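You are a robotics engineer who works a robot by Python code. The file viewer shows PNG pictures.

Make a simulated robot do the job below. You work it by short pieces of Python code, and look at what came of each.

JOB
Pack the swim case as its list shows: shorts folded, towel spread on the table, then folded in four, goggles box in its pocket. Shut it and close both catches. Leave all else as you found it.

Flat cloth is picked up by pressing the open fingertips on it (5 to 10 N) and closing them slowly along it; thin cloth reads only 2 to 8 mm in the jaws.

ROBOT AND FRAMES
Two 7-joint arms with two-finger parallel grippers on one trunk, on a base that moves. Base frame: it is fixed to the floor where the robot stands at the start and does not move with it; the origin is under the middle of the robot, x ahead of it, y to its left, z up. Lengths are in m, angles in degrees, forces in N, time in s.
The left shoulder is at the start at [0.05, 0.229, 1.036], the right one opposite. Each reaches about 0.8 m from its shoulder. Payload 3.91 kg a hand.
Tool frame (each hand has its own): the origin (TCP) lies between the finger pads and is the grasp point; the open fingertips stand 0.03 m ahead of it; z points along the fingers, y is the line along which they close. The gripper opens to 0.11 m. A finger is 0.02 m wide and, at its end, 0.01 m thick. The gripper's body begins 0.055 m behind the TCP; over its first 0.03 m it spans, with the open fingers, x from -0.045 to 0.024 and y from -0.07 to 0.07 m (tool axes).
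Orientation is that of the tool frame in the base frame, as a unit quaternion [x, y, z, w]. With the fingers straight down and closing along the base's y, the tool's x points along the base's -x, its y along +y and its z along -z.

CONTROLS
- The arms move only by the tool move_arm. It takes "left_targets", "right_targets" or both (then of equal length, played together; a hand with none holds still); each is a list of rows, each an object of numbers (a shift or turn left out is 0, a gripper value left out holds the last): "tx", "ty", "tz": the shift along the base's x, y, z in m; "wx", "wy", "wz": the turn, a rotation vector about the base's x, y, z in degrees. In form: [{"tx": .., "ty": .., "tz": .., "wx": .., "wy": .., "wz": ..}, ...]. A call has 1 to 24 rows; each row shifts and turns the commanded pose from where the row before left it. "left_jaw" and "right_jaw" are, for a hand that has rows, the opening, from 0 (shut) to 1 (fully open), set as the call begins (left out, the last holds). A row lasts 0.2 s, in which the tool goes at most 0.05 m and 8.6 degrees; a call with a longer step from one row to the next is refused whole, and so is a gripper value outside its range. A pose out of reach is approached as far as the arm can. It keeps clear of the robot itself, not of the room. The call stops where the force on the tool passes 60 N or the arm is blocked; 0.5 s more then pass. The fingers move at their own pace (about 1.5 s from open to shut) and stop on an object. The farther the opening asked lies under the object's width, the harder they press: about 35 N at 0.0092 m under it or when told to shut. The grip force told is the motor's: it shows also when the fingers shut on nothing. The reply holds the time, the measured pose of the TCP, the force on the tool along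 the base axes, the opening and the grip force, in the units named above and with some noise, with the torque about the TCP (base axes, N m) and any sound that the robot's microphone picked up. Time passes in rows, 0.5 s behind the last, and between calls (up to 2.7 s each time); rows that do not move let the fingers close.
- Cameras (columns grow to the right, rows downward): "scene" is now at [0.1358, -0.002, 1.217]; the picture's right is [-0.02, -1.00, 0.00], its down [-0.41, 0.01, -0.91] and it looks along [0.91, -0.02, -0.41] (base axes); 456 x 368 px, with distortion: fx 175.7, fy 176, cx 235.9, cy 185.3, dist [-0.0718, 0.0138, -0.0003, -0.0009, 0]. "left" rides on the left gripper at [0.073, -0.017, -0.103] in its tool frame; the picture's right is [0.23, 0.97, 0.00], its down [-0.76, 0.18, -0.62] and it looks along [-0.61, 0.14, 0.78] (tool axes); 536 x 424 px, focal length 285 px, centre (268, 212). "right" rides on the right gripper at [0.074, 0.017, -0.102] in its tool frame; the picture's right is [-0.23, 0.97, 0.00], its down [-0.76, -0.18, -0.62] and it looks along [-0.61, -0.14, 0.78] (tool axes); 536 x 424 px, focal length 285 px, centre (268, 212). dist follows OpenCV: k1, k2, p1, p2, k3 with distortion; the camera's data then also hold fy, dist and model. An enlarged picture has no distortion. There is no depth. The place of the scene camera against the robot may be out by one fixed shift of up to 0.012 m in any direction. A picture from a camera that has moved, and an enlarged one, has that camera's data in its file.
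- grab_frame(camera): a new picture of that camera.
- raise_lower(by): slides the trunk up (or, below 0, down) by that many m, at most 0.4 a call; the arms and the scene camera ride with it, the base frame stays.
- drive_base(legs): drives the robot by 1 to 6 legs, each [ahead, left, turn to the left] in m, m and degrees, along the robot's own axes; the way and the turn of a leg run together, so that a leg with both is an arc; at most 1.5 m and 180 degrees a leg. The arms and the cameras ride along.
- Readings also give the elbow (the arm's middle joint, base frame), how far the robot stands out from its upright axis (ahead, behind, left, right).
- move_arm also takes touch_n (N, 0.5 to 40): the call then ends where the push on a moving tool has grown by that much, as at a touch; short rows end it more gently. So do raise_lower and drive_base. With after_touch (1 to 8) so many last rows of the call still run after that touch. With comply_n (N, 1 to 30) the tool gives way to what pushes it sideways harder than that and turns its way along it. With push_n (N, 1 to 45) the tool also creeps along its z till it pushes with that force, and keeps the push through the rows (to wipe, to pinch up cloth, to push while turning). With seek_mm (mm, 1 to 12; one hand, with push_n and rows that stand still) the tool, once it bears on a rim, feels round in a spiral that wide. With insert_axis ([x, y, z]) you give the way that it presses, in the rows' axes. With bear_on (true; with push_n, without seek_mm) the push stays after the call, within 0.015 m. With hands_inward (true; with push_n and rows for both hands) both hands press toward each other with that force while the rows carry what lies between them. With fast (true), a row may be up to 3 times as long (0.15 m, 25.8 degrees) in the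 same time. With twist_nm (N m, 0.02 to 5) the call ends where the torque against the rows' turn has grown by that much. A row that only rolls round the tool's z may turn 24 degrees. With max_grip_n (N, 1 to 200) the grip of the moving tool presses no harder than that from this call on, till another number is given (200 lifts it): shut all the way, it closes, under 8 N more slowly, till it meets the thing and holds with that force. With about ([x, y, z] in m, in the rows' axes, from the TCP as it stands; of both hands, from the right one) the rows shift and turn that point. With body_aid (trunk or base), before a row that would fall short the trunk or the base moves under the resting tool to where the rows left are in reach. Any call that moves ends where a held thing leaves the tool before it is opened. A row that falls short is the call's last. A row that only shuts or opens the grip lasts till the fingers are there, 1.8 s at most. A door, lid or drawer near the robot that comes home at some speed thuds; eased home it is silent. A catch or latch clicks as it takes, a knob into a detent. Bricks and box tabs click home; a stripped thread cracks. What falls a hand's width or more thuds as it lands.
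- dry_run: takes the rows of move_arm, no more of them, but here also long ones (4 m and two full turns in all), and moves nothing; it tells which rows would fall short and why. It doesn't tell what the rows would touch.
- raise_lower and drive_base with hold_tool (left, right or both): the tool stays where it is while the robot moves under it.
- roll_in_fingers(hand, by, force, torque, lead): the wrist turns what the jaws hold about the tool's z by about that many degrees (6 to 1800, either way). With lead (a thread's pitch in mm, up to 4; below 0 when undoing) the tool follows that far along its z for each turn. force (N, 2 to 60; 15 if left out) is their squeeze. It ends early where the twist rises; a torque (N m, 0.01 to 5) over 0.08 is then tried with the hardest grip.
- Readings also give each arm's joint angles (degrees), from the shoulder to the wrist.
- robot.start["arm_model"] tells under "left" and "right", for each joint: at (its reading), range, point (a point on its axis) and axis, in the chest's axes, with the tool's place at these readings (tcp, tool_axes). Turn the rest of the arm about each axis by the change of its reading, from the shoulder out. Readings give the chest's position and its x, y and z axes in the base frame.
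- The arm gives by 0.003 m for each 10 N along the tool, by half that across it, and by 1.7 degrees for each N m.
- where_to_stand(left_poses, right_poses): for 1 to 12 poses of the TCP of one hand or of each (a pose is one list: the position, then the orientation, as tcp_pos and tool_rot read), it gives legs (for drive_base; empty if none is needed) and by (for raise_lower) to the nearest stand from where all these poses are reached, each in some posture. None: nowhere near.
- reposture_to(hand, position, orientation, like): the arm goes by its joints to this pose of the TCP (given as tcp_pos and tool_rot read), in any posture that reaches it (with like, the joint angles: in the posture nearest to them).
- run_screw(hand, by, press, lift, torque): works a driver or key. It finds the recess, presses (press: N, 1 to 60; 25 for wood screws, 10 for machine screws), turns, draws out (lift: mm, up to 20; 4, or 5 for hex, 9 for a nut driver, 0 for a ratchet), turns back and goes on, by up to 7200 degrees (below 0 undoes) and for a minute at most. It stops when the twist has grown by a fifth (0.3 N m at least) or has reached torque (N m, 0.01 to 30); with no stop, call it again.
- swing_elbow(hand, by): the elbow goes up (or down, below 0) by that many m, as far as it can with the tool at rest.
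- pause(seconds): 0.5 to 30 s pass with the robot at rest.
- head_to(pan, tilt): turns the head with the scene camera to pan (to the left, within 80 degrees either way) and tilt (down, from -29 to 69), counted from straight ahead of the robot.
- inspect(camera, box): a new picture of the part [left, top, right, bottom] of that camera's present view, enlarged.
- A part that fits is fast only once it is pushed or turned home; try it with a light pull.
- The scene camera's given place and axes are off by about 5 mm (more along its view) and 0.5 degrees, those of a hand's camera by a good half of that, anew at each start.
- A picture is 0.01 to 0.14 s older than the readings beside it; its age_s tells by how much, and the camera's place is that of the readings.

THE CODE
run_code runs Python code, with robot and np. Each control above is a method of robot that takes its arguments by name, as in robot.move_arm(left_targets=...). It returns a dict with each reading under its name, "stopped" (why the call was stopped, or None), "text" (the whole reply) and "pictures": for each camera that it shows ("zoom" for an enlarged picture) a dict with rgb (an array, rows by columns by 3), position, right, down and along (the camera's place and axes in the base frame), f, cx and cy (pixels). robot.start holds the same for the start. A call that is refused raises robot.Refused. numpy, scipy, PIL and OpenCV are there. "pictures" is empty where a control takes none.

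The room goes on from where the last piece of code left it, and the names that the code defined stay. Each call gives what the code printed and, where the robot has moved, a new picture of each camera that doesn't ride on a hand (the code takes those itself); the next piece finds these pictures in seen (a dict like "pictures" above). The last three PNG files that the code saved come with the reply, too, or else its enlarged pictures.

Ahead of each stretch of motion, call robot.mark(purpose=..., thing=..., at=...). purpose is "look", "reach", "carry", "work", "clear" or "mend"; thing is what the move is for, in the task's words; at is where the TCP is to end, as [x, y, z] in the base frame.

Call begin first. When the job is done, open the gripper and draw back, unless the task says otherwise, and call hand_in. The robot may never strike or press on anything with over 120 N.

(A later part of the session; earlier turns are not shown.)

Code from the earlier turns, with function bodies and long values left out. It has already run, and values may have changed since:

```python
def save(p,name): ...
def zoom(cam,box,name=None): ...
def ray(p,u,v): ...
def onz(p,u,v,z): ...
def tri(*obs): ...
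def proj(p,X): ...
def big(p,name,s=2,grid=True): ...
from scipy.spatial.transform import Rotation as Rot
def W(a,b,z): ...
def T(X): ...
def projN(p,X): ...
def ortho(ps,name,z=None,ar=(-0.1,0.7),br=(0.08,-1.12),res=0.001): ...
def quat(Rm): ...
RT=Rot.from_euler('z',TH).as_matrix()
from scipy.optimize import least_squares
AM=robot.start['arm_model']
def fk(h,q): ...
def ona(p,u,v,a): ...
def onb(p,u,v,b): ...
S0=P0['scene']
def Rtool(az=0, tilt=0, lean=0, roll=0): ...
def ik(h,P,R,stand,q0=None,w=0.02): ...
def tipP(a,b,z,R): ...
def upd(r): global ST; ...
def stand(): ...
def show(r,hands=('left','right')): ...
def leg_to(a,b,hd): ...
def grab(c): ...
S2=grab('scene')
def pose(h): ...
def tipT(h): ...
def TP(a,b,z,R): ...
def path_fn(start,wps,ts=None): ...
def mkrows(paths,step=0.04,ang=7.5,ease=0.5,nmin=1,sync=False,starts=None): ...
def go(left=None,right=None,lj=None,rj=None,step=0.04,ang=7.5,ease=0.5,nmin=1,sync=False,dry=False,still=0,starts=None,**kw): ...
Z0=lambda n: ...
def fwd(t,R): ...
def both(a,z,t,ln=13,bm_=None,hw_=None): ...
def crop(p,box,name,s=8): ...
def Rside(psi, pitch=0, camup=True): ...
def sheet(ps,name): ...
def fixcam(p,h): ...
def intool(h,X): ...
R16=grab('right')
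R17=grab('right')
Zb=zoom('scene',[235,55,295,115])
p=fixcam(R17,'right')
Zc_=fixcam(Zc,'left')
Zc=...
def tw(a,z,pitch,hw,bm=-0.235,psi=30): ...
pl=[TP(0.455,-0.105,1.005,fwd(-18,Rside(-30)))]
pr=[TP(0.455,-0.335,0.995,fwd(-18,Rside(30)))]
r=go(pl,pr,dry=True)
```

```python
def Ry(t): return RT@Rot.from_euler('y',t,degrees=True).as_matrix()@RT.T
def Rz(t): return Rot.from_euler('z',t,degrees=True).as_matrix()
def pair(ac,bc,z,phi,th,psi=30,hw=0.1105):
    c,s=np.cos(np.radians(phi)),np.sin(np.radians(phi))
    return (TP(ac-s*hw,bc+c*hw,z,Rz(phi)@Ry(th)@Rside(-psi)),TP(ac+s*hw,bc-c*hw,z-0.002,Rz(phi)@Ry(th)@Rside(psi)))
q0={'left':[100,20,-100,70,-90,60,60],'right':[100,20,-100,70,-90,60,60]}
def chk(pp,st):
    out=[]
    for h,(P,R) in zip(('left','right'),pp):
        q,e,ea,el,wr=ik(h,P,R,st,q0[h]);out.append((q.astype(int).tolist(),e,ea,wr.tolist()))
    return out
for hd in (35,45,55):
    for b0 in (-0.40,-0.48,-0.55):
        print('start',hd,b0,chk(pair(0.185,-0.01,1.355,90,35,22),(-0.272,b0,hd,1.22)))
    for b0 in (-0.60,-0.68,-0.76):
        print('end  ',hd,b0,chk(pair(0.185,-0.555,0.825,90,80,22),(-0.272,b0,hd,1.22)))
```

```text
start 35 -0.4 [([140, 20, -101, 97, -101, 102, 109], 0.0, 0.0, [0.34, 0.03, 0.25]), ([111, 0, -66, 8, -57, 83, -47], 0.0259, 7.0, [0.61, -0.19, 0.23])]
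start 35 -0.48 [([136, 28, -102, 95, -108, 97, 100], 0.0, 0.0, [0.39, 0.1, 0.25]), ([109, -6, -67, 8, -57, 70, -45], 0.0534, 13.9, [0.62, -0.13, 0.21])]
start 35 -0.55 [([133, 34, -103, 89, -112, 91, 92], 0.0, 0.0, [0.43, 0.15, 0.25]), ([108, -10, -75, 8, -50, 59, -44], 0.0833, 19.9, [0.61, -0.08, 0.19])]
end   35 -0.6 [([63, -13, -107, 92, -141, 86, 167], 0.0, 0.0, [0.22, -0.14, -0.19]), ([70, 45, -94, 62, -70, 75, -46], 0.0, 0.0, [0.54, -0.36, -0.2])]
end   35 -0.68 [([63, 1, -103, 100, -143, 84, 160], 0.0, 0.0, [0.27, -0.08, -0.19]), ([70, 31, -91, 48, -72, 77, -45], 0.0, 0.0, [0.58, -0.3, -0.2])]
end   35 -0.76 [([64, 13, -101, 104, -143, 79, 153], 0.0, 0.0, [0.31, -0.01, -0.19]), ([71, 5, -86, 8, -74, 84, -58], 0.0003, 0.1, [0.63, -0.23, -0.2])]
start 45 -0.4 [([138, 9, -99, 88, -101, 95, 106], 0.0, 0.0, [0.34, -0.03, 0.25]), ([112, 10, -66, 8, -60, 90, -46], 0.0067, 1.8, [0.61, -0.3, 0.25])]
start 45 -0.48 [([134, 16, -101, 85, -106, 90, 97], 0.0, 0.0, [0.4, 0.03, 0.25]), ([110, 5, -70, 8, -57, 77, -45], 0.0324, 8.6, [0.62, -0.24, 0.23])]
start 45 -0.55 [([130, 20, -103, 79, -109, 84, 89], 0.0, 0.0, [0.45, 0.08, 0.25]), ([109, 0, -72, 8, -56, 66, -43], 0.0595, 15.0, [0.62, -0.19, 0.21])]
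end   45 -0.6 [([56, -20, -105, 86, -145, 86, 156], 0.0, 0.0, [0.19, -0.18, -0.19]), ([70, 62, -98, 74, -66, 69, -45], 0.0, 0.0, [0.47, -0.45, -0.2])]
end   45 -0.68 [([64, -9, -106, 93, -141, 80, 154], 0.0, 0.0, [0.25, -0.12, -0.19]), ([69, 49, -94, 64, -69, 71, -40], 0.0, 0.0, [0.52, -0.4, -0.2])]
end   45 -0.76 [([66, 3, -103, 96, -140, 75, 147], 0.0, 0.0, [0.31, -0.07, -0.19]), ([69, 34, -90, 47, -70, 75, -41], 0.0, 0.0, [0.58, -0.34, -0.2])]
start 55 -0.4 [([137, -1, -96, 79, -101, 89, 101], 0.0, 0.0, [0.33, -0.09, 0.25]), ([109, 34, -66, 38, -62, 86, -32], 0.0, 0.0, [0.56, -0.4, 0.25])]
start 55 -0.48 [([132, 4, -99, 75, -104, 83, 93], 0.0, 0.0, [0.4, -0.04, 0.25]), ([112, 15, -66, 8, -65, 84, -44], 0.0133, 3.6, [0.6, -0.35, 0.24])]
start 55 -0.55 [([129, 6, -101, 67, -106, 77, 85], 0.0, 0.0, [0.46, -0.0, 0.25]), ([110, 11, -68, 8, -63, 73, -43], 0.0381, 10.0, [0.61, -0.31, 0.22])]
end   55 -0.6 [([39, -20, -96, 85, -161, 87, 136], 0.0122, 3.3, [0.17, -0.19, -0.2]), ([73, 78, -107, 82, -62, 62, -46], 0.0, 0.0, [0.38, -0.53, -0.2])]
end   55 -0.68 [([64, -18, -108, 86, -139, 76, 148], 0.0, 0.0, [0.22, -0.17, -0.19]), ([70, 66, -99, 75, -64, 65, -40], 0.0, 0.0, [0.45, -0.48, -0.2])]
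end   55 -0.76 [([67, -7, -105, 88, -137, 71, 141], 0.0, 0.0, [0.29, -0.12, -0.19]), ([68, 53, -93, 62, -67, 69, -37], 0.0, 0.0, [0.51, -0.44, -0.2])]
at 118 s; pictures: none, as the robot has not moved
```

```python
ac=0.18
for hd in (45,50):
    print(hd,'start',chk(pair(ac,-0.015,1.36,90,28,18),(-0.272,-0.39,hd,1.23)))
    print(hd,'mid  ',chk(pair(ac,-0.275,1.085,90,62,18),(-0.272,-0.39,hd,1.23)))
    print(hd,'mid  ',chk(pair(ac,-0.275,1.085,90,62,18),(-0.272,-0.72,hd,1.23)))
    print(hd,'end  ',chk(pair(ac,-0.565,0.825,90,80,18),(-0.272,-0.72,hd,1.23)))
show(robot.raise_lower(by=0.25))
print(ST['trunk travel left (down, up)'])
wp=[pair(0.33,-0.225,1.335,0,35,27),pair(0.15,-0.23,1.39,0,50,22)]
go([w[0] for w in wp],[w[1] for w in wp],dry=True)
```

```text
45 start [([139, 4, -101, 90, -103, 100, 109], 0.0, 0.0, [0.33, -0.06, 0.23]), ([103, 27, -62, 43, -62, 76, -34], 0.0, 0.0, [0.58, -0.31, 0.23])]
45 mid   [([105, -20, -90, 97, -103, 101, 156], 0.0059, 1.6, [0.21, -0.17, 0.04]), ([94, 71, -88, 91, -60, 79, -31], 0.0, 0.0, [0.46, -0.43, 0.04])]
45 mid   [([107, 22, -104, 98, -108, 78, 119], 0.0, 0.0, [0.44, 0.05, 0.04]), ([93, 1, -79, 8, -70, 80, -44], 0.0166, 4.5, [0.66, -0.2, 0.03])]
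45 end   [([66, -6, -106, 92, -136, 78, 151], 0.0, 0.0, [0.28, -0.11, -0.2]), ([70, 46, -95, 65, -72, 67, -35], 0.0, 0.0, [0.53, -0.36, -0.2])]
50 start [([139, -1, -100, 85, -103, 97, 107], 0.0, 0.0, [0.32, -0.09, 0.23]), ([102, 37, -62, 52, -62, 75, -30], 0.0, 0.0, [0.55, -0.36, 0.23])]
50 mid   [([107, -20, -90, 99, -103, 95, 153], 0.0176, 4.8, [0.2, -0.17, 0.05]), ([98, 80, -92, 95, -60, 79, -31], 0.0, 0.0, [0.42, -0.47, 0.04])]
50 mid   [([107, 16, -104, 93, -107, 76, 117], 0.0, 0.0, [0.44, 0.01, 0.04]), ([93, 6, -78, 8, -70, 83, -44], 0.0061, 1.6, [0.66, -0.26, 0.04])]
50 end   [([67, -11, -108, 88, -134, 76, 148], 0.0, 0.0, [0.27, -0.13, -0.2]), ([70, 55, -97, 71, -71, 64, -34], 0.0, 0.0, [0.5, -0.41, -0.2])]
t 121.1 stopped None stand (np.float64(-0.2688), np.float64(-0.241), np.float64(0.2), 1.2297)
  left tcp [ 0.4308 -0.0913  1.2623] tip [ 0.4554 -0.1066  1.2543] z [ 0.82 -0.51 -0.27] F [ 0.9 -3.8  0.9] w 0.0059 gf 23.1 q [130.2, 24.9, -146.9, 76.6, -102.8, -8.7, 66.4]
  right tcp [ 0.4305 -0.3488  1.2509] tip [ 0.4553 -0.3337  1.243 ] z [ 0.82  0.5  -0.26] F [0.2 5.7 0.4] w 0.0042 gf 35.1 q [88.3, 34.1, -73.8, 77.7, -116.2, 32.0, 30.4]
[-0.451, 0.052]
dry 11 left hand would fall short: row 3, 4, 5, 6, 7, 8, 9, 10, 11 (row 3: joint 3, 5 at its end (1 is at the shoulder); short by 0.033 m and 4.0 degrees; another posture of the arm reaches the last pose; with body_aid the robot looks for a place from which the rows are in reach)
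at 121 s; pictures: scene
```

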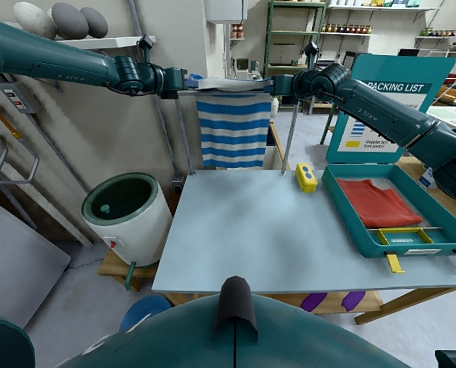

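```python
def selfmotion(h,zs):
    q=np.array(ST[h+'_joint angles'],float);P0_,R0_,pts=fk(h,q);rg=np.array(AM[h]['range'])
    for z in zs:
        def f(x):
            p,R,pt=fk(h,x);return np.r_[(p-P0_)*100,Rot.from_matrix(R@R0_.T).as_rotvec()*20,(pt[3][2]-z)*30,(x-q)*0.0005]
        s=least_squares(f,np.clip(q,rg[:,0]+.01,rg[:,1]-.01),bounds=(rg[:,0],rg[:,1]));q=s.x;p,R,pt=fk(h,q)
        print(round(z,3),q.round(0),round(np.linalg.norm(p-P0_),4),round(np.degrees(Rot.from_matrix(R@R0_.T).magnitude()),2))
print(ST['left_elbow'][2]-ST['chest position'][2])
selfmotion('left',np.arange(0.165,-0.02,-0.015))
```

```text
0.1722999999999999
0.165 [ 129.   27. -144.   77. -110.   -7.   71.] 0.0 0.0
0.15 [ 126.   30. -137.   77. -146.   -3.  101.] 0.0 0.0
0.135 [ 125.   31. -134.   77. -164.   -3.  118.] 0.0006 0.39
0.12 [ 124.   31. -133.   77. -164.   -2.  117.] 0.0015 0.91
0.105 [ 123.   32. -132.   77. -164.   -2.  116.] 0.0023 1.45
0.09 [ 122.   33. -131.   77. -164.   -2.  115.] 0.0031 2.0
0.075 [ 121.   33. -129.   77. -164.   -1.  113.] 0.004 2.57
0.06 [ 120.   34. -128.   77. -164.   -1.  112.] 0.0048 3.16
0.045 [ 119.   35. -126.   77. -164.   -0.  111.] 0.0057 3.76
0.03 [  96.   39.  -85.   77. -100.   26.   23.] 0.0 0.0
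0.015 [  92.   39.  -79.   77. -103.   29.   21.] 0.0 0.0
0.0 [  89.   38.  -72.   77. -106.   32.   20.] 0.0 0.0
-0.015 [  85.   37.  -66.   77. -108.   35.   18.] 0.0 0.0
at 121 s; pictures: none, as the robot has not moved
```

```python
for psi in (10,18,40,48):
    wl=[pair(0.43,-0.222,1.27,0,20,psi)[0],pair(0.33,-0.225,1.335,0,38,psi)[0],pair(0.15,-0.23,1.39,0,50,22)[0]]
    wr=[pair(0.43,-0.222,1.265,0,20,28)[1],pair(0.33,-0.225,1.335,0,38,26)[1],pair(0.15,-0.23,1.39,0,50,22)[1]]
    print(psi,end=' ');go(wl,wr,dry=True,sync=[0,0.2,0.55,1])
```

```text
10 dry 14 every row is in reach
18 dry 13 every row is in reach
40 dry 13 left hand would fall short: row 6, 7, 8, 9, 10, 11, 12, 13 (row 6: joint 3, 5 at its end (1 is at the shoulder); short by 0.026 m and 4.0 degrees; another posture of the arm reaches the last pose; with body_aid the robot looks for a place from which the rows are in reach)
48 dry 13 left hand would fall short: row 7, 8, 9, 10, 11, 12, 13 (row 7: joint 3, 5 at its end (1 is at the shoulder); short by 0.023 m and 3.0 degrees; another posture of the arm reaches the last pose; with body_aid the robot looks for a place from which the rows are in reach)
at 123 s; pictures: scene
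```

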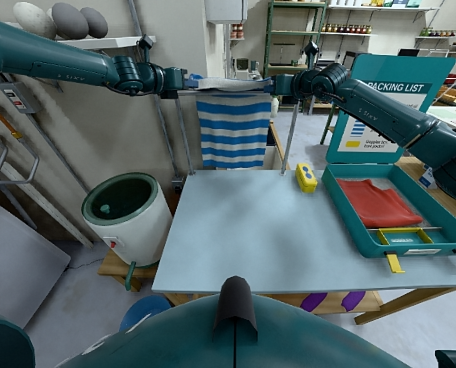

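```python
hw_=0.109
wl=[pair(0.43,-0.222,1.27,0,20,18,hw_)[0],pair(0.33,-0.225,1.335,0,38,18,hw_)[0],pair(0.15,-0.23,1.39,0,50,20,hw_)[0]]
wr=[pair(0.43,-0.222,1.265,0,20,28,hw_)[1],pair(0.33,-0.225,1.335,0,38,24,hw_)[1],pair(0.15,-0.23,1.39,0,50,20,hw_)[1]]
r=go(wl,wr,dry=True,sync=[0,0.2,0.55,1],step=0.03)
if 'every row' in r['text']:
    go(wl,wr,sync=[0,0.2,0.55,1],step=0.03,still=2)
    big(grab('left'),'a.png');big(grab('right'),'b.png');big(grab('scene'),'c.png')
```

```text
dry 17 every row is in reach
t 127.3 stopped None stand (np.float64(-0.2688), np.float64(-0.241), np.float64(0.2), 1.2311)
  left tcp [ 0.1307 -0.1097  1.4125] tip [ 0.1487 -0.1197  1.3907] z [ 0.6  -0.33 -0.73] F [ 0.5 -3.4  0.5] w 0.0059 gf 23.2 q [141.1, 46.7, -87.1, 105.8, -69.6, 81.7, 59.7]
  right tcp [ 0.1312 -0.3515  1.4111] tip [ 0.1492 -0.3412  1.3895] z [ 0.6   0.34 -0.72] F [-0.3  4.4 -0.1] w 0.0038 gf 35.2 q [120.9, 39.9, -61.3, 105.9, -82.0, 95.6, 66.4]
  > left joints allow a turn about the tool's z of: [230.0, -120.0]
  > right joints allow a turn about the tool's z of: [100.0, -240.0]
at 128 s; pictures: scene, a.png, b.png, c.png
```

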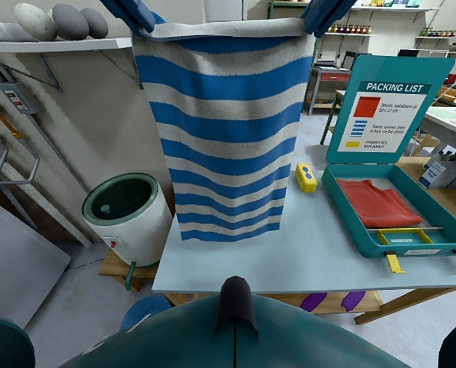

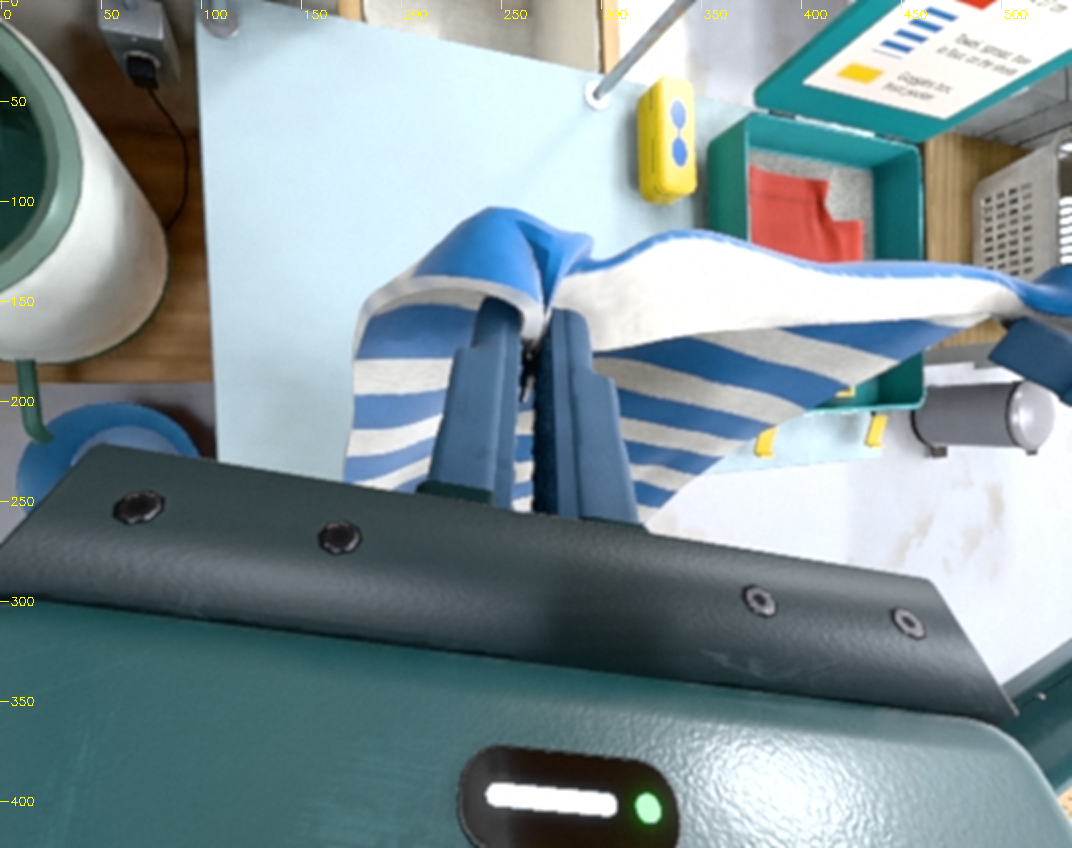

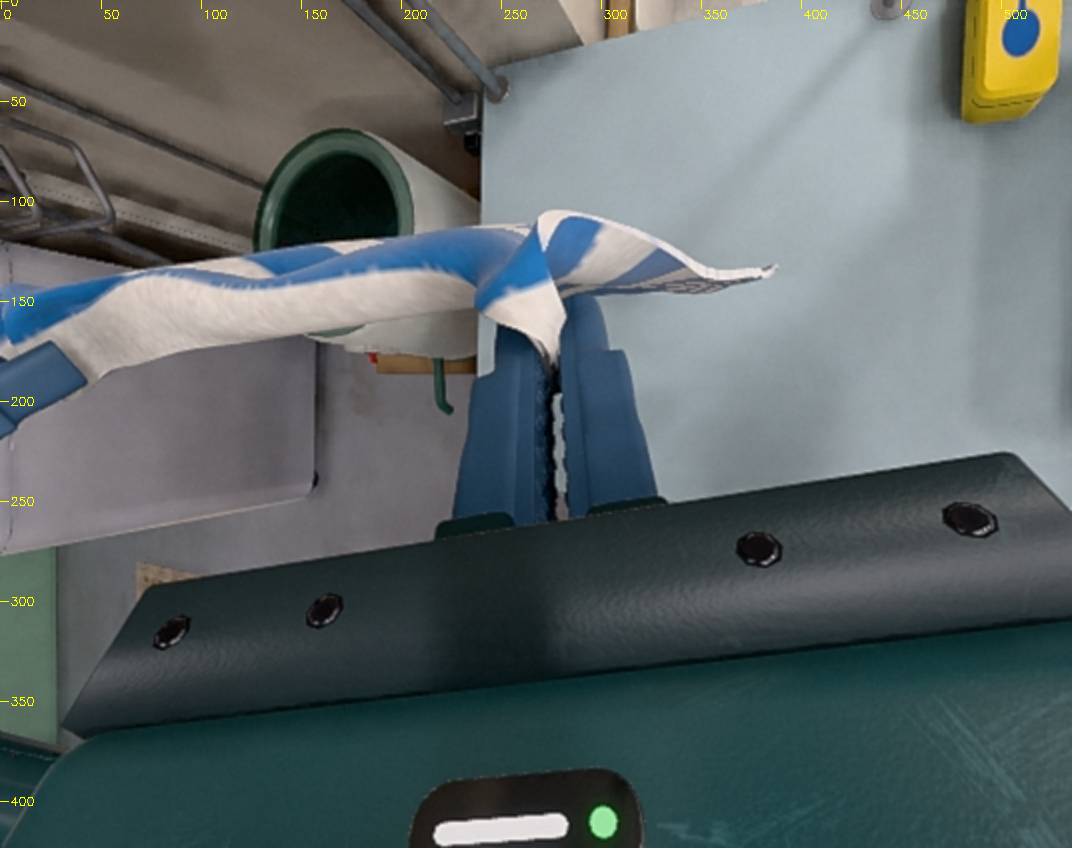

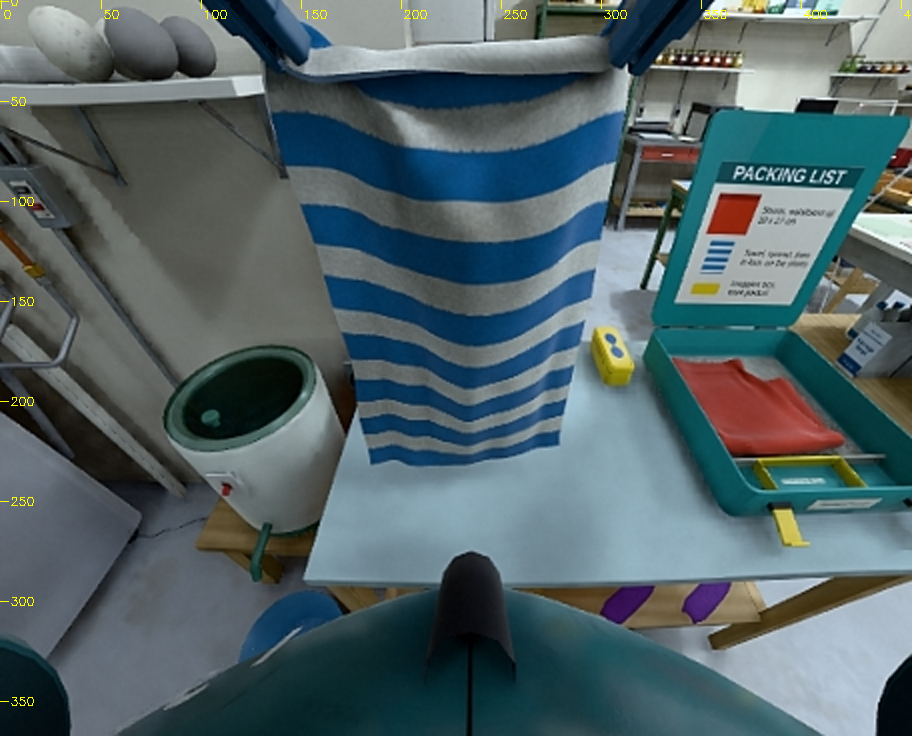

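```python
S20=grab('scene')
print('tail',[ona(S20,u,v,0.16) for u,v in((185,231),(230,231),(279,222))])
X,e=tri((S20,131,42),(S0,88,62));print('shelf corner',T(X),e)
X,e=tri((S20,14,30),(S0,14,48));print('stone',T(X),e)
for hd,b0,b1 in ((45,-0.40,-0.69),):
    print('start',chk(pair(ac,-0.015,1.36,90,30,18),(-0.272,b0,hd,1.23)))
    print('mid  ',chk(pair(ac,-0.265,1.095,90,55,18),(-0.272,b0,hd,1.23)))
    print('mid  ',chk(pair(ac,-0.265,1.095,90,55,18),(-0.272,b1,hd,1.23)))
    print('end  ',chk(pair(ac,-0.565,0.825,90,80,18),(-0.272,b1,hd,1.23)))
```

```text
tail [array([ 0.16  , -0.0813,  0.9116]), array([ 0.16  , -0.2217,  0.9135]), array([ 0.16  , -0.3658,  0.9596])]
shelf corner [0.3795 0.0303 1.3737] [0.0154, 0.0154]
stone [0.2925 0.1957 1.3935] [0.0029, 0.0029]
start [([139, 6, -101, 89, -102, 99, 108], 0.0, 0.0, [0.34, -0.05, 0.23]), ([105, 23, -64, 36, -62, 78, -36], 0.0, 0.0, [0.59, -0.3, 0.23])]
mid   [([104, -20, -90, 98, -107, 108, 153], 0.0071, 1.9, [0.21, -0.17, 0.04]), ([91, 71, -85, 91, -57, 74, -34], 0.0, 0.0, [0.46, -0.44, 0.03])]
mid   [([108, 18, -104, 102, -113, 84, 125], 0.0, 0.0, [0.41, 0.02, 0.04]), ([92, 4, -76, 8, -67, 81, -48], 0.0006, 0.2, [0.66, -0.23, 0.03])]
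end   [([66, -10, -107, 90, -135, 79, 154], 0.0, 0.0, [0.26, -0.13, -0.2]), ([70, 51, -97, 70, -72, 65, -36], 0.0, 0.0, [0.51, -0.38, -0.2])]
at 131 s; pictures: none, as the robot has not moved
```

```python
Zs=zoom('scene',[60,0,170,100]);big(Zs,'a.png');crop(S0,(0,25,140,130),'b.png',7);crop(S2,(0,0,200,110),'c.png',5)
```

```text
at 134 s; pictures: a.png, b.png, c.png
```

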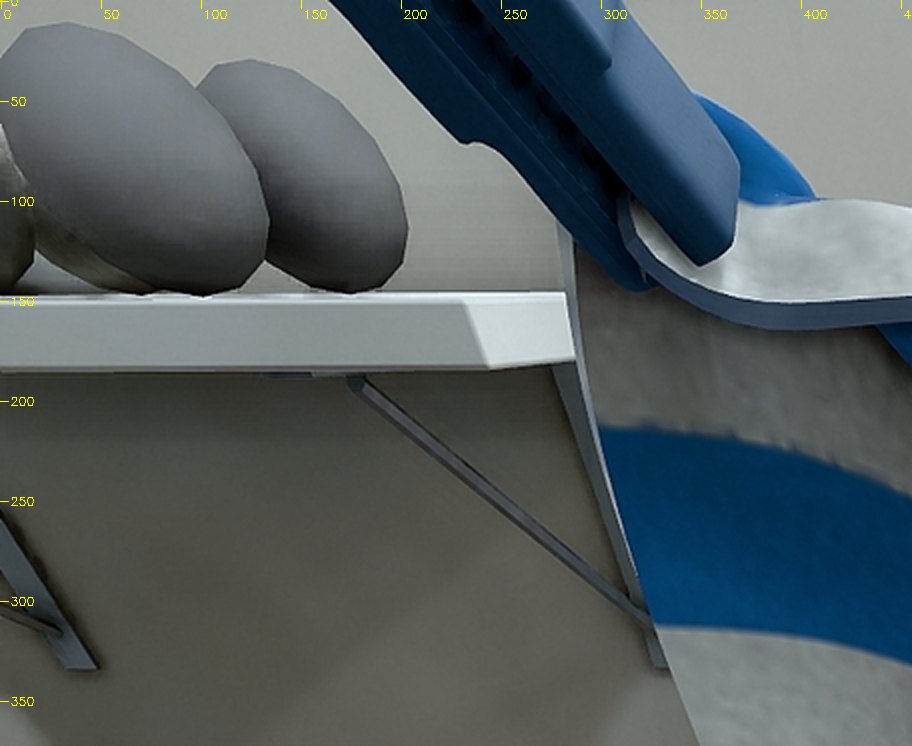

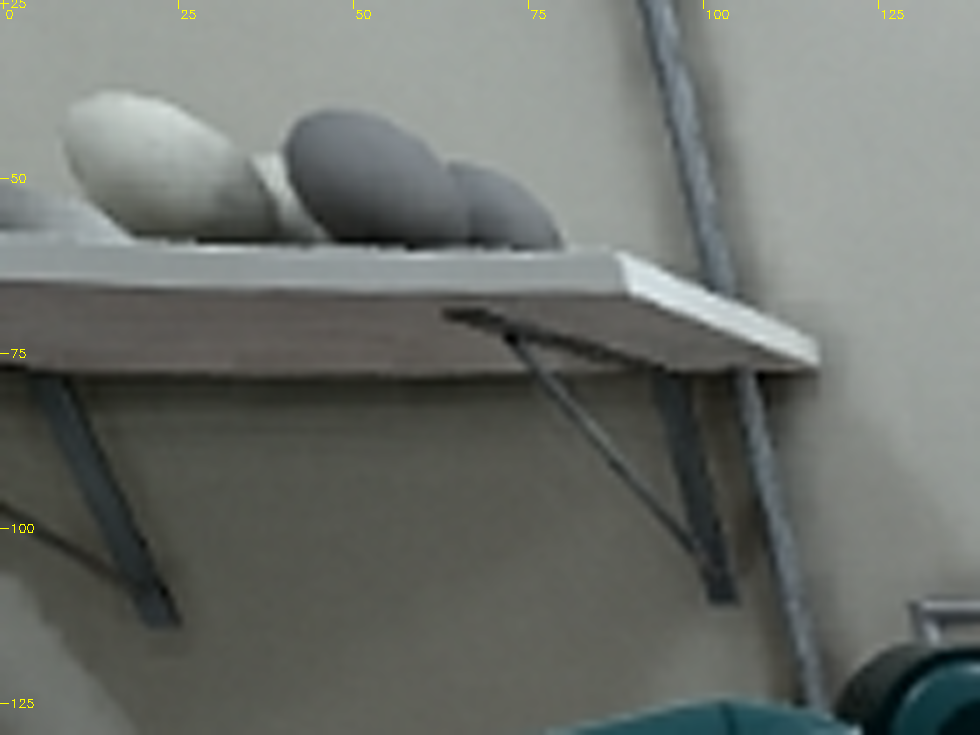

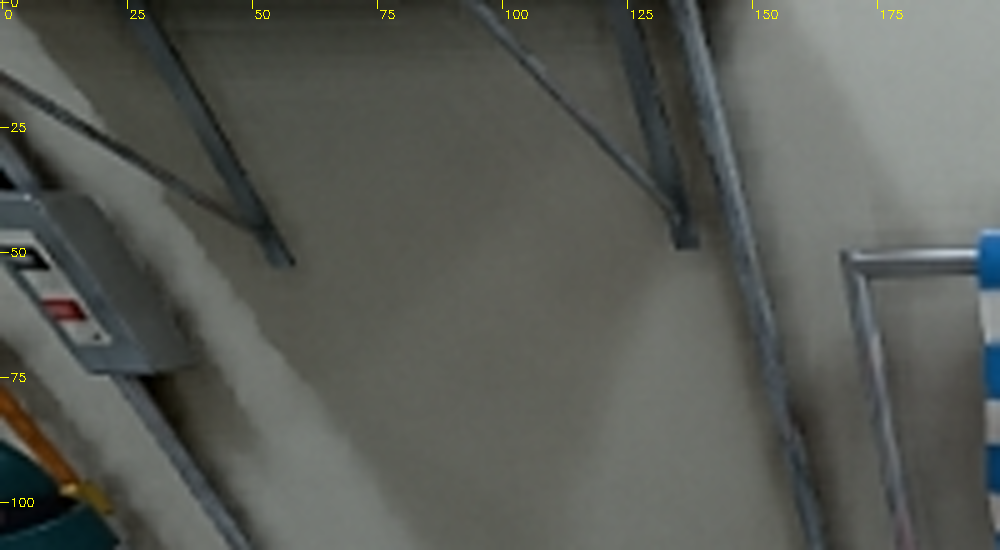

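```python
for n,o in(('front corner',((Zs,233,150),(S0,88,60.5))),('wall corner',((Zs,282,147),(S0,116,74.5))),('bracket foot',((Zs,328,333),(S0,102.5,110.5),(S2,137,49))),('bracket 2',((Zs,41,334),(S0,22,114),(S2,56,52.5)))):
    X,e=tri(*o);print(n,T(X),e)
S20=grab('scene');Zt=zoom('scene',[160,150,310,260]);big(Zt,'a.png');big(grab('right'),'b.png')
```

```text
front corner [0.3502 0.0328 1.3771] [0.0001, 0.0001]
wall corner [ 0.3544 -0.0229  1.3574] [0.0306, 0.0306]
bracket foot [0.6023 0.1332 1.2137] [0.0044, 0.0022, 0.0029]
bracket 2 [0.6106 0.4883 1.2112] [0.0011, 0.0013, 0.0004]
at 136 s; pictures: a.png, b.png
```

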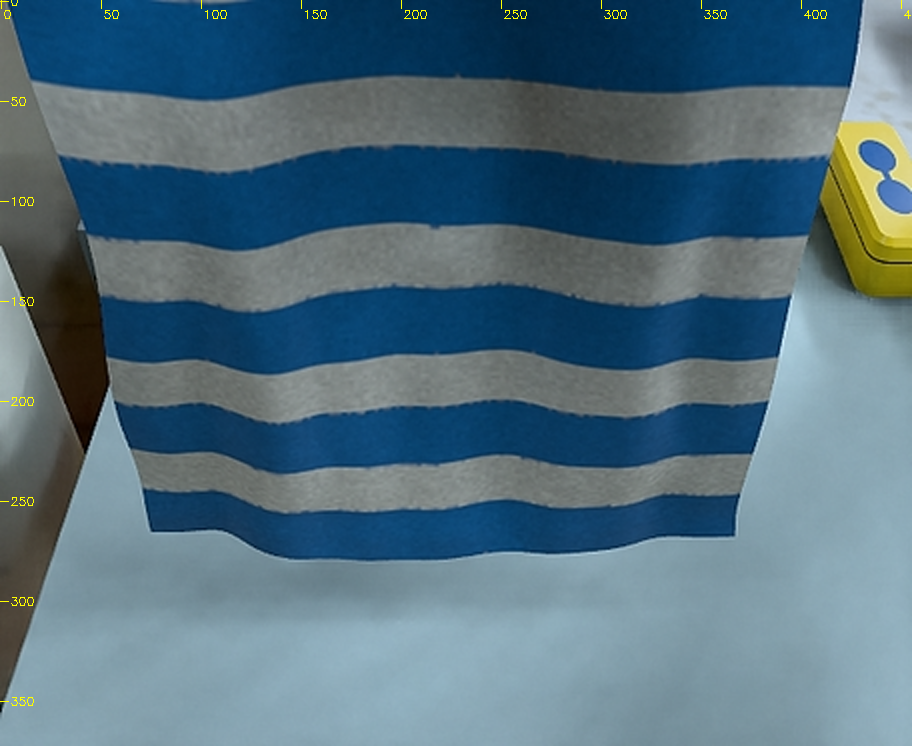

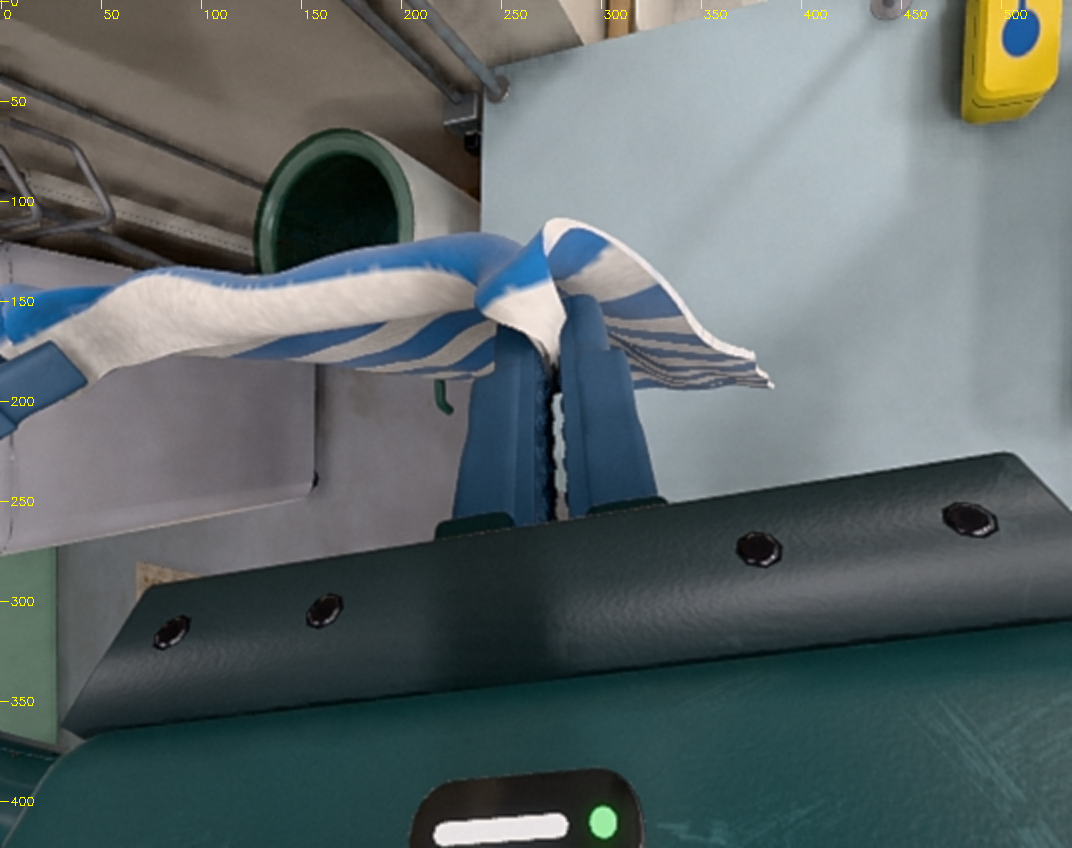

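```python
R20=grab('right')
X,e=tri((Zt,367,267),(fixcam(R20,'right'),385,192));print('tail right corner',T(X),e,'hang',1.39-X[2], 'left corner',T(onz(Zt,75,265,X[2])))
ac=0.178;hw_=0.1085
robot.mark(purpose='work',thing='towel, spread it on the table',at=list(W(ac-hw_,-0.57,0.855)))
lg=leg_to(-0.273,-0.41,45);print(lg)
show(robot.drive_base(legs=[lg]))
show(robot.head_to(pan=-20,tilt=45),[])
wp=[pair(0.12,-0.05,1.385,68,42,19,hw_),pair(ac,-0.028,1.37,90,32,18,hw_)]
r=go([w[0] for w in wp],[w[1] for w in wp],dry=True,sync=True)
```

```text
tail right corner [ 0.1633 -0.3824  0.9006] [0.0022, 0.0022] hang 0.48936510619783746 left corner [ 0.1638 -0.0751  0.9006]
[-0.07058948098974448, -0.1584250256142446, 44.800000000000004]
t 138.6 stopped None stand (np.float64(-0.2778), np.float64(-0.4112), np.float64(44.7), 1.2311)
  left tcp [-0.0827 -0.0336  1.4125] tip [-0.0628 -0.0282  1.3907] z [ 0.66  0.18 -0.73] F [ 2.5 -2.3  0.4] w 0.0059 gf 22.9 q [141.0, 46.7, -87.1, 105.8, -69.5, 81.6, 59.7]
  right tcp [ 0.0875 -0.2054  1.4115] tip [ 0.0933 -0.1854  1.3898] z [ 0.19  0.66 -0.72] F [-3.2  3.3  0. ] w 0.0038 gf 34.8 q [121.0, 39.8, -61.4, 105.8, -82.1, 95.8, 66.8]
t 139.9 stopped None stand (np.float64(-0.2777), np.float64(-0.4115), np.float64(44.7), 1.2311)
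dry 10 every row is in reach
at 140 s; pictures: scene
```

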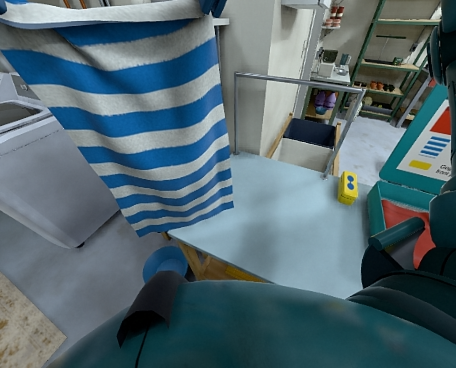

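```python
ac=0.185
wp=[pair(0.12,-0.06,1.36,68,43,19,hw_),pair(ac,-0.035,1.318,90,35,18,hw_)]
r=go([w[0] for w in wp],[w[1] for w in wp],dry=True,sync=True)
if 'every row' in r['text']:
    go([w[0] for w in wp],[w[1] for w in wp],sync=True,step=0.02,ang=5,ease=0.8,still=3)
    S21=grab('scene');big(S21,'a.png');R21=grab('right');big(R21,'b.png');L21=grab('left');big(L21,'c.png')
wp=[pair(ac,-0.075,1.283,90,38,18,hw_),pair(ac,-0.262,1.08,90,55,16,hw_)]
r=go([w[0] for w in wp],[w[1] for w in wp],dry=True)
```

```text
dry 10 every row is in reach
t 146.9 stopped None stand (np.float64(-0.2777), np.float64(-0.4115), np.float64(44.7), 1.2312)
  left tcp [ 0.0674 -0.057   1.3353] tip [ 0.0767 -0.0336  1.319 ] z [ 0.31  0.78 -0.54] F [2.4 0.7 0.7] w 0.0059 gf 22.8 q [140.3, 3.6, -107.4, 89.9, -95.4, 92.0, 113.6]
  right tcp [ 0.3025 -0.0573  1.332 ] tip [ 0.2929 -0.034   1.3156] z [-0.32  0.78 -0.55] F [-3.4  0.4  0. ] w 0.0038 gf 35.4 q [99.5, 22.8, -54.1, 38.1, -72.7, 83.4, -34.1]
  > left joints allow a turn about the tool's z of: [280.0, -60.0]
  > right joints allow a turn about the tool's z of: [210.0, -130.0]
dry 10 every row is in reach
at 148 s; pictures: scene, a.png, b.png, c.png
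```

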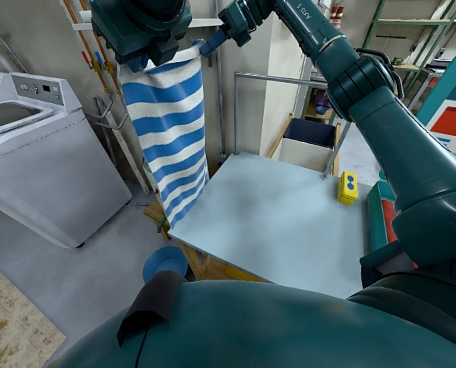

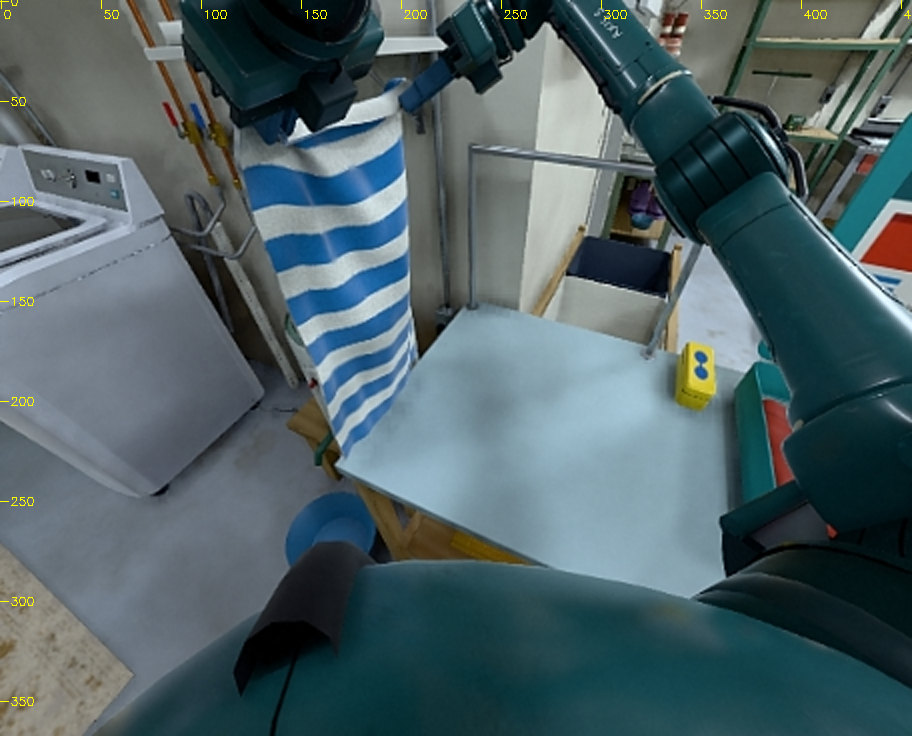

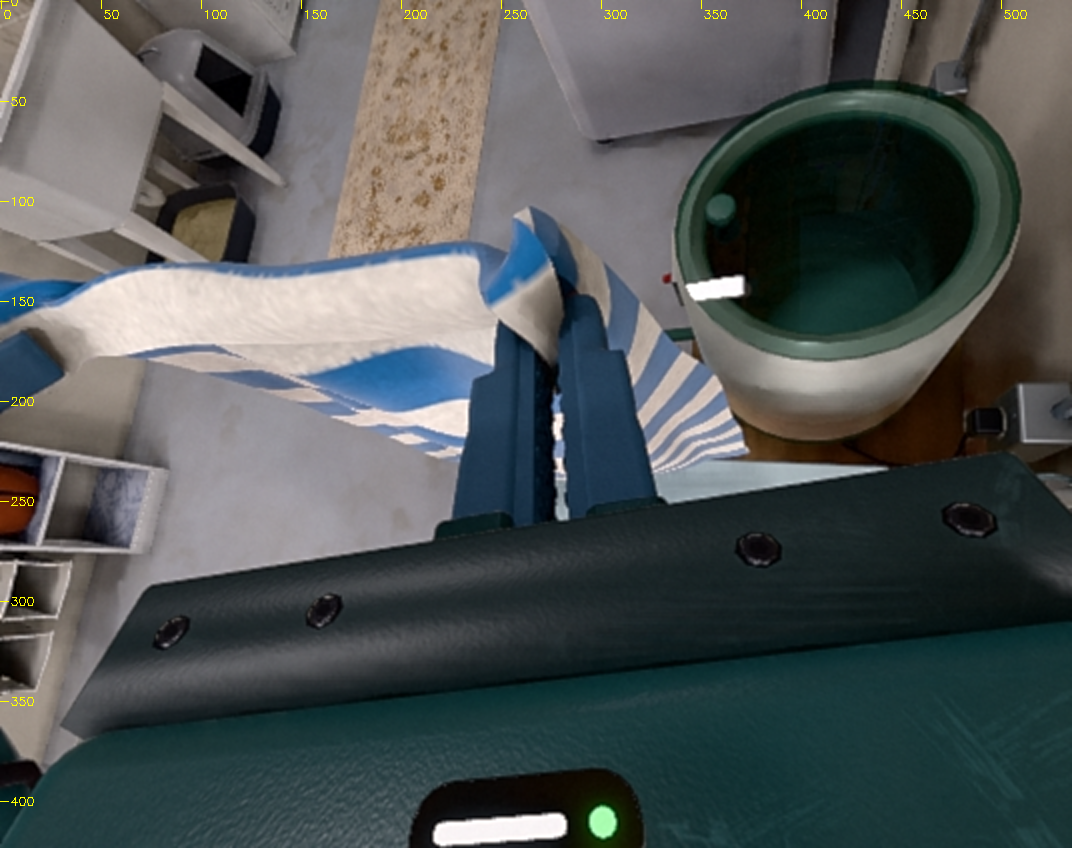

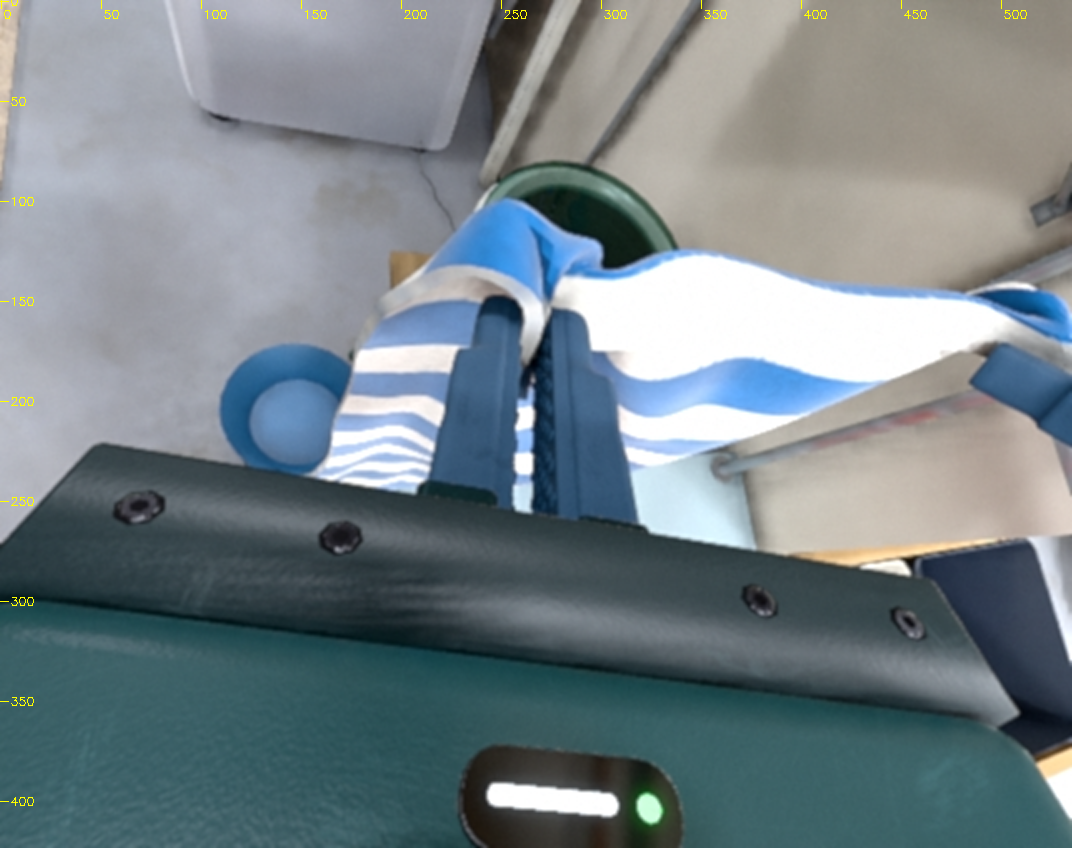

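```python
wp=[pair(ac,-0.066,1.283,90,38,18,hw_),pair(ac,-0.262,1.075,90,55,16,hw_)]
go([w[0] for w in wp],[w[1] for w in wp],step=0.022,ease=0.6)
S22=grab('scene');Za=zoom('scene',[140,120,340,300]);big(Za,'a.png');big(grab('right'),'b.png');big(grab('left'),'c.png')
```

```text
t 152.3 stopped None stand (np.float64(-0.2777), np.float64(-0.4115), np.float64(44.7), 1.2314)
  left tcp [ 0.0687 -0.2777  1.0994] tip [ 0.077  -0.261   1.0759] z [ 0.28  0.56 -0.78] F [ 3.7 -0.2  0.4] w 0.0059 gf 22.7 q [113.3, -23.3, -99.7, 92.1, -97.5, 96.7, 153.4]
  right tcp [ 0.3024 -0.2784  1.0965] tip [ 0.294  -0.2618  1.073 ] z [-0.28  0.55 -0.78] F [-4.   0.7  0.3] w 0.0038 gf 35.7 q [66.6, 66.2, -56.0, 89.5, -69.4, 78.2, -31.0]
  > left joints allow a turn about the tool's z of: [320.0, -20.0]
  > right joints allow a turn about the tool's z of: [200.0, -140.0]
at 153 s; pictures: scene, a.png, b.png, c.png
```

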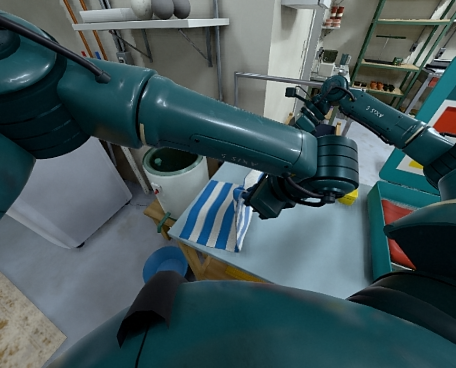

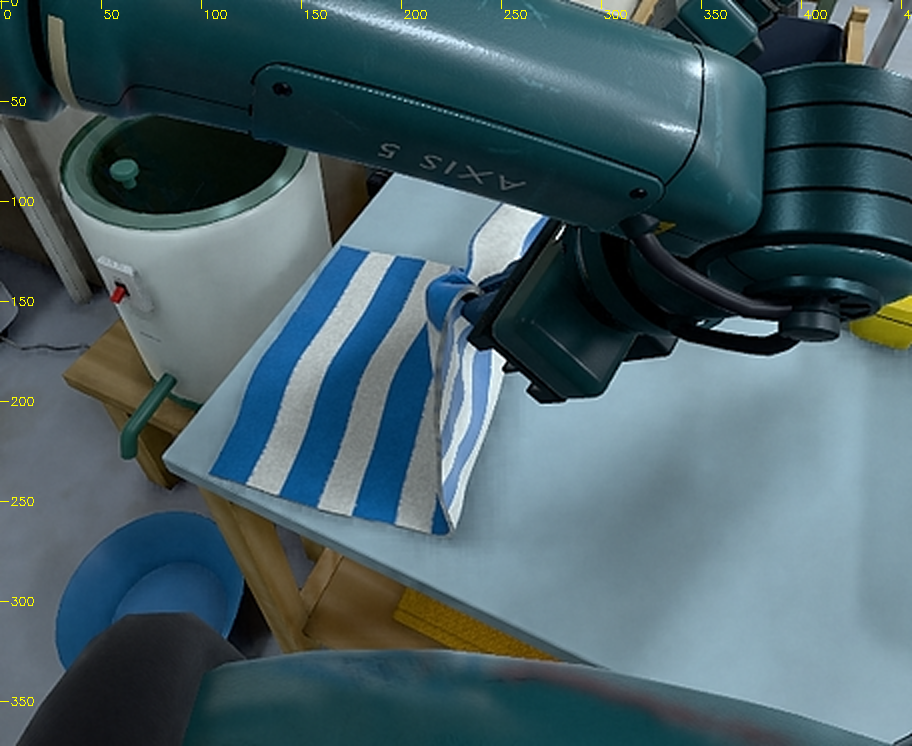

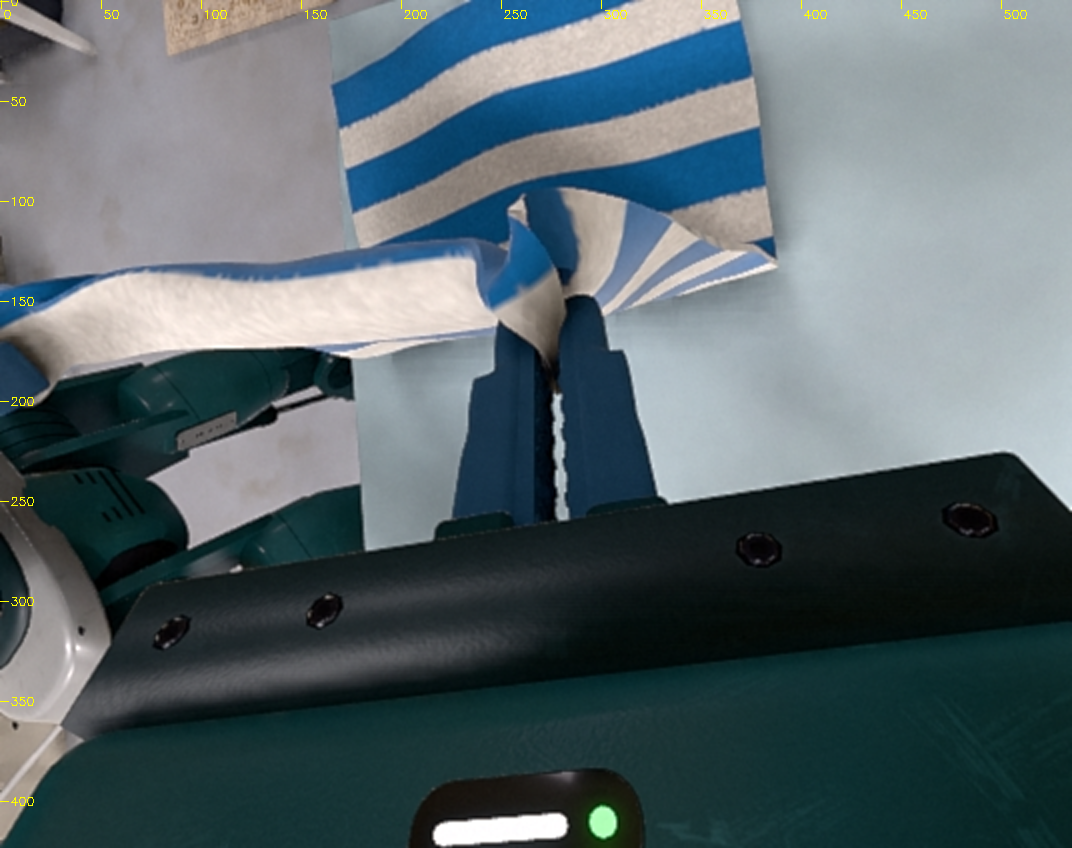

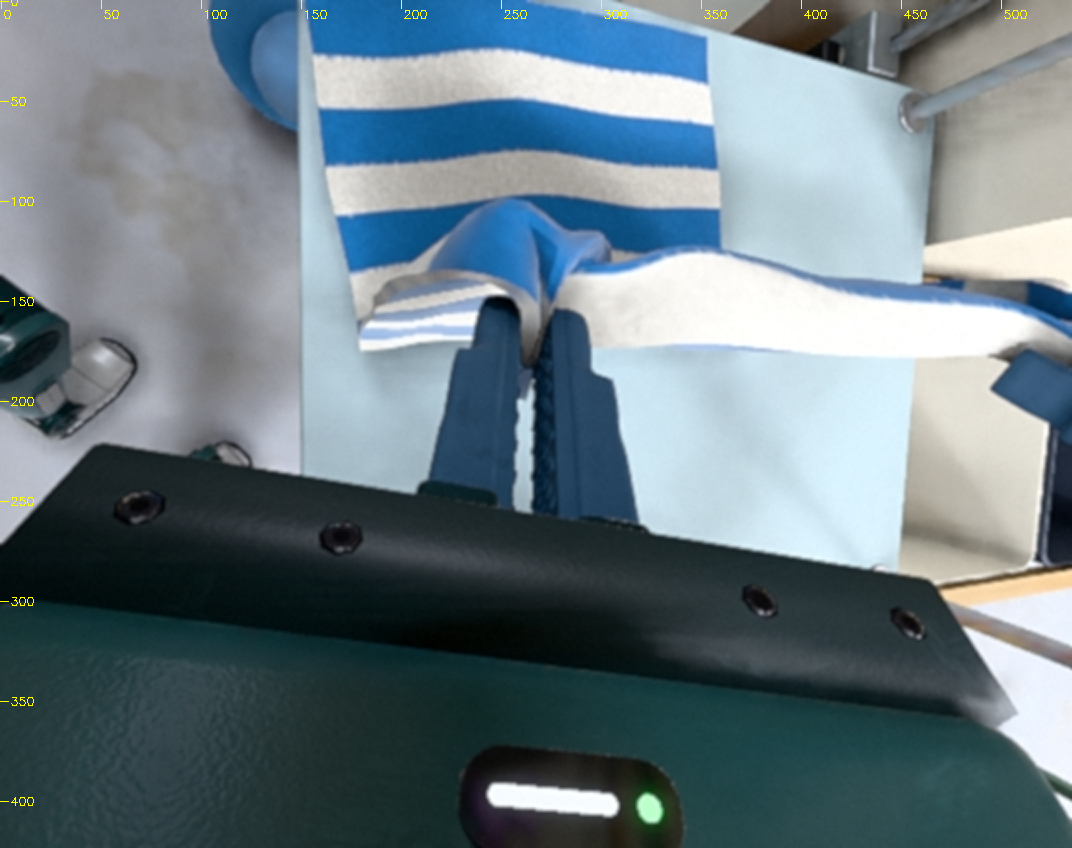

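```python
show(robot.drive_base(legs=[leg_to(-0.277,-0.485,44.7)]))
show(robot.drive_base(legs=[leg_to(-0.277,-0.725,44.7)],hold_tool='both'))
wp=[pair(ac,-0.47,0.925,90,70,17,hw_),pair(ac,-0.56,0.845,90,80,18,hw_),pair(ac,-0.58,0.822,90,82,18,hw_)]
r=go([w[0] for w in wp],[w[1] for w in wp],dry=True)
```

```text
t 154.5 stopped None stand (np.float64(-0.2773), np.float64(-0.4791), np.float64(44.9), 1.2313)
  left tcp [ 0.0685 -0.3506  1.0994] tip [ 0.0768 -0.3339  1.0759] z [ 0.28  0.56 -0.78] F [ 3.9 -0.1 -0.2] w 0.0059 gf 23.1 q [113.3, -23.2, -99.7, 92.1, -97.5, 96.7, 153.4]
  right tcp [ 0.302  -0.3508  1.0964] tip [ 0.2936 -0.3342  1.0729] z [-0.28  0.55 -0.78] F [-4.1  0.1 -0.2] w 0.0038 gf 34.9 q [66.6, 66.1, -56.0, 89.5, -69.4, 78.2, -31.1]
t 160.1 stopped None stand (np.float64(-0.2781), np.float64(-0.7303), np.float64(44.3), 1.2313)
  left tcp [ 0.0669 -0.3525  1.1006] tip [ 0.0753 -0.3357  1.0772] z [ 0.28  0.56 -0.78] F [2.7 0.2 0.5] w 0.0059 gf 22.7 q [111.6, 11.1, -110.6, 99.9, -109.2, 82.0, 131.3]
  right tcp [ 0.2998 -0.3532  1.0972] tip [ 0.2914 -0.3366  1.0737] z [-0.28  0.55 -0.78] F [-2.9  0.2  0.2] w 0.0038 gf 35.0 q [83.3, 18.2, -62.9, 36.8, -81.8, 78.2, -36.6]
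dry 11 every row is in reach
at 160 s; pictures: scene
```

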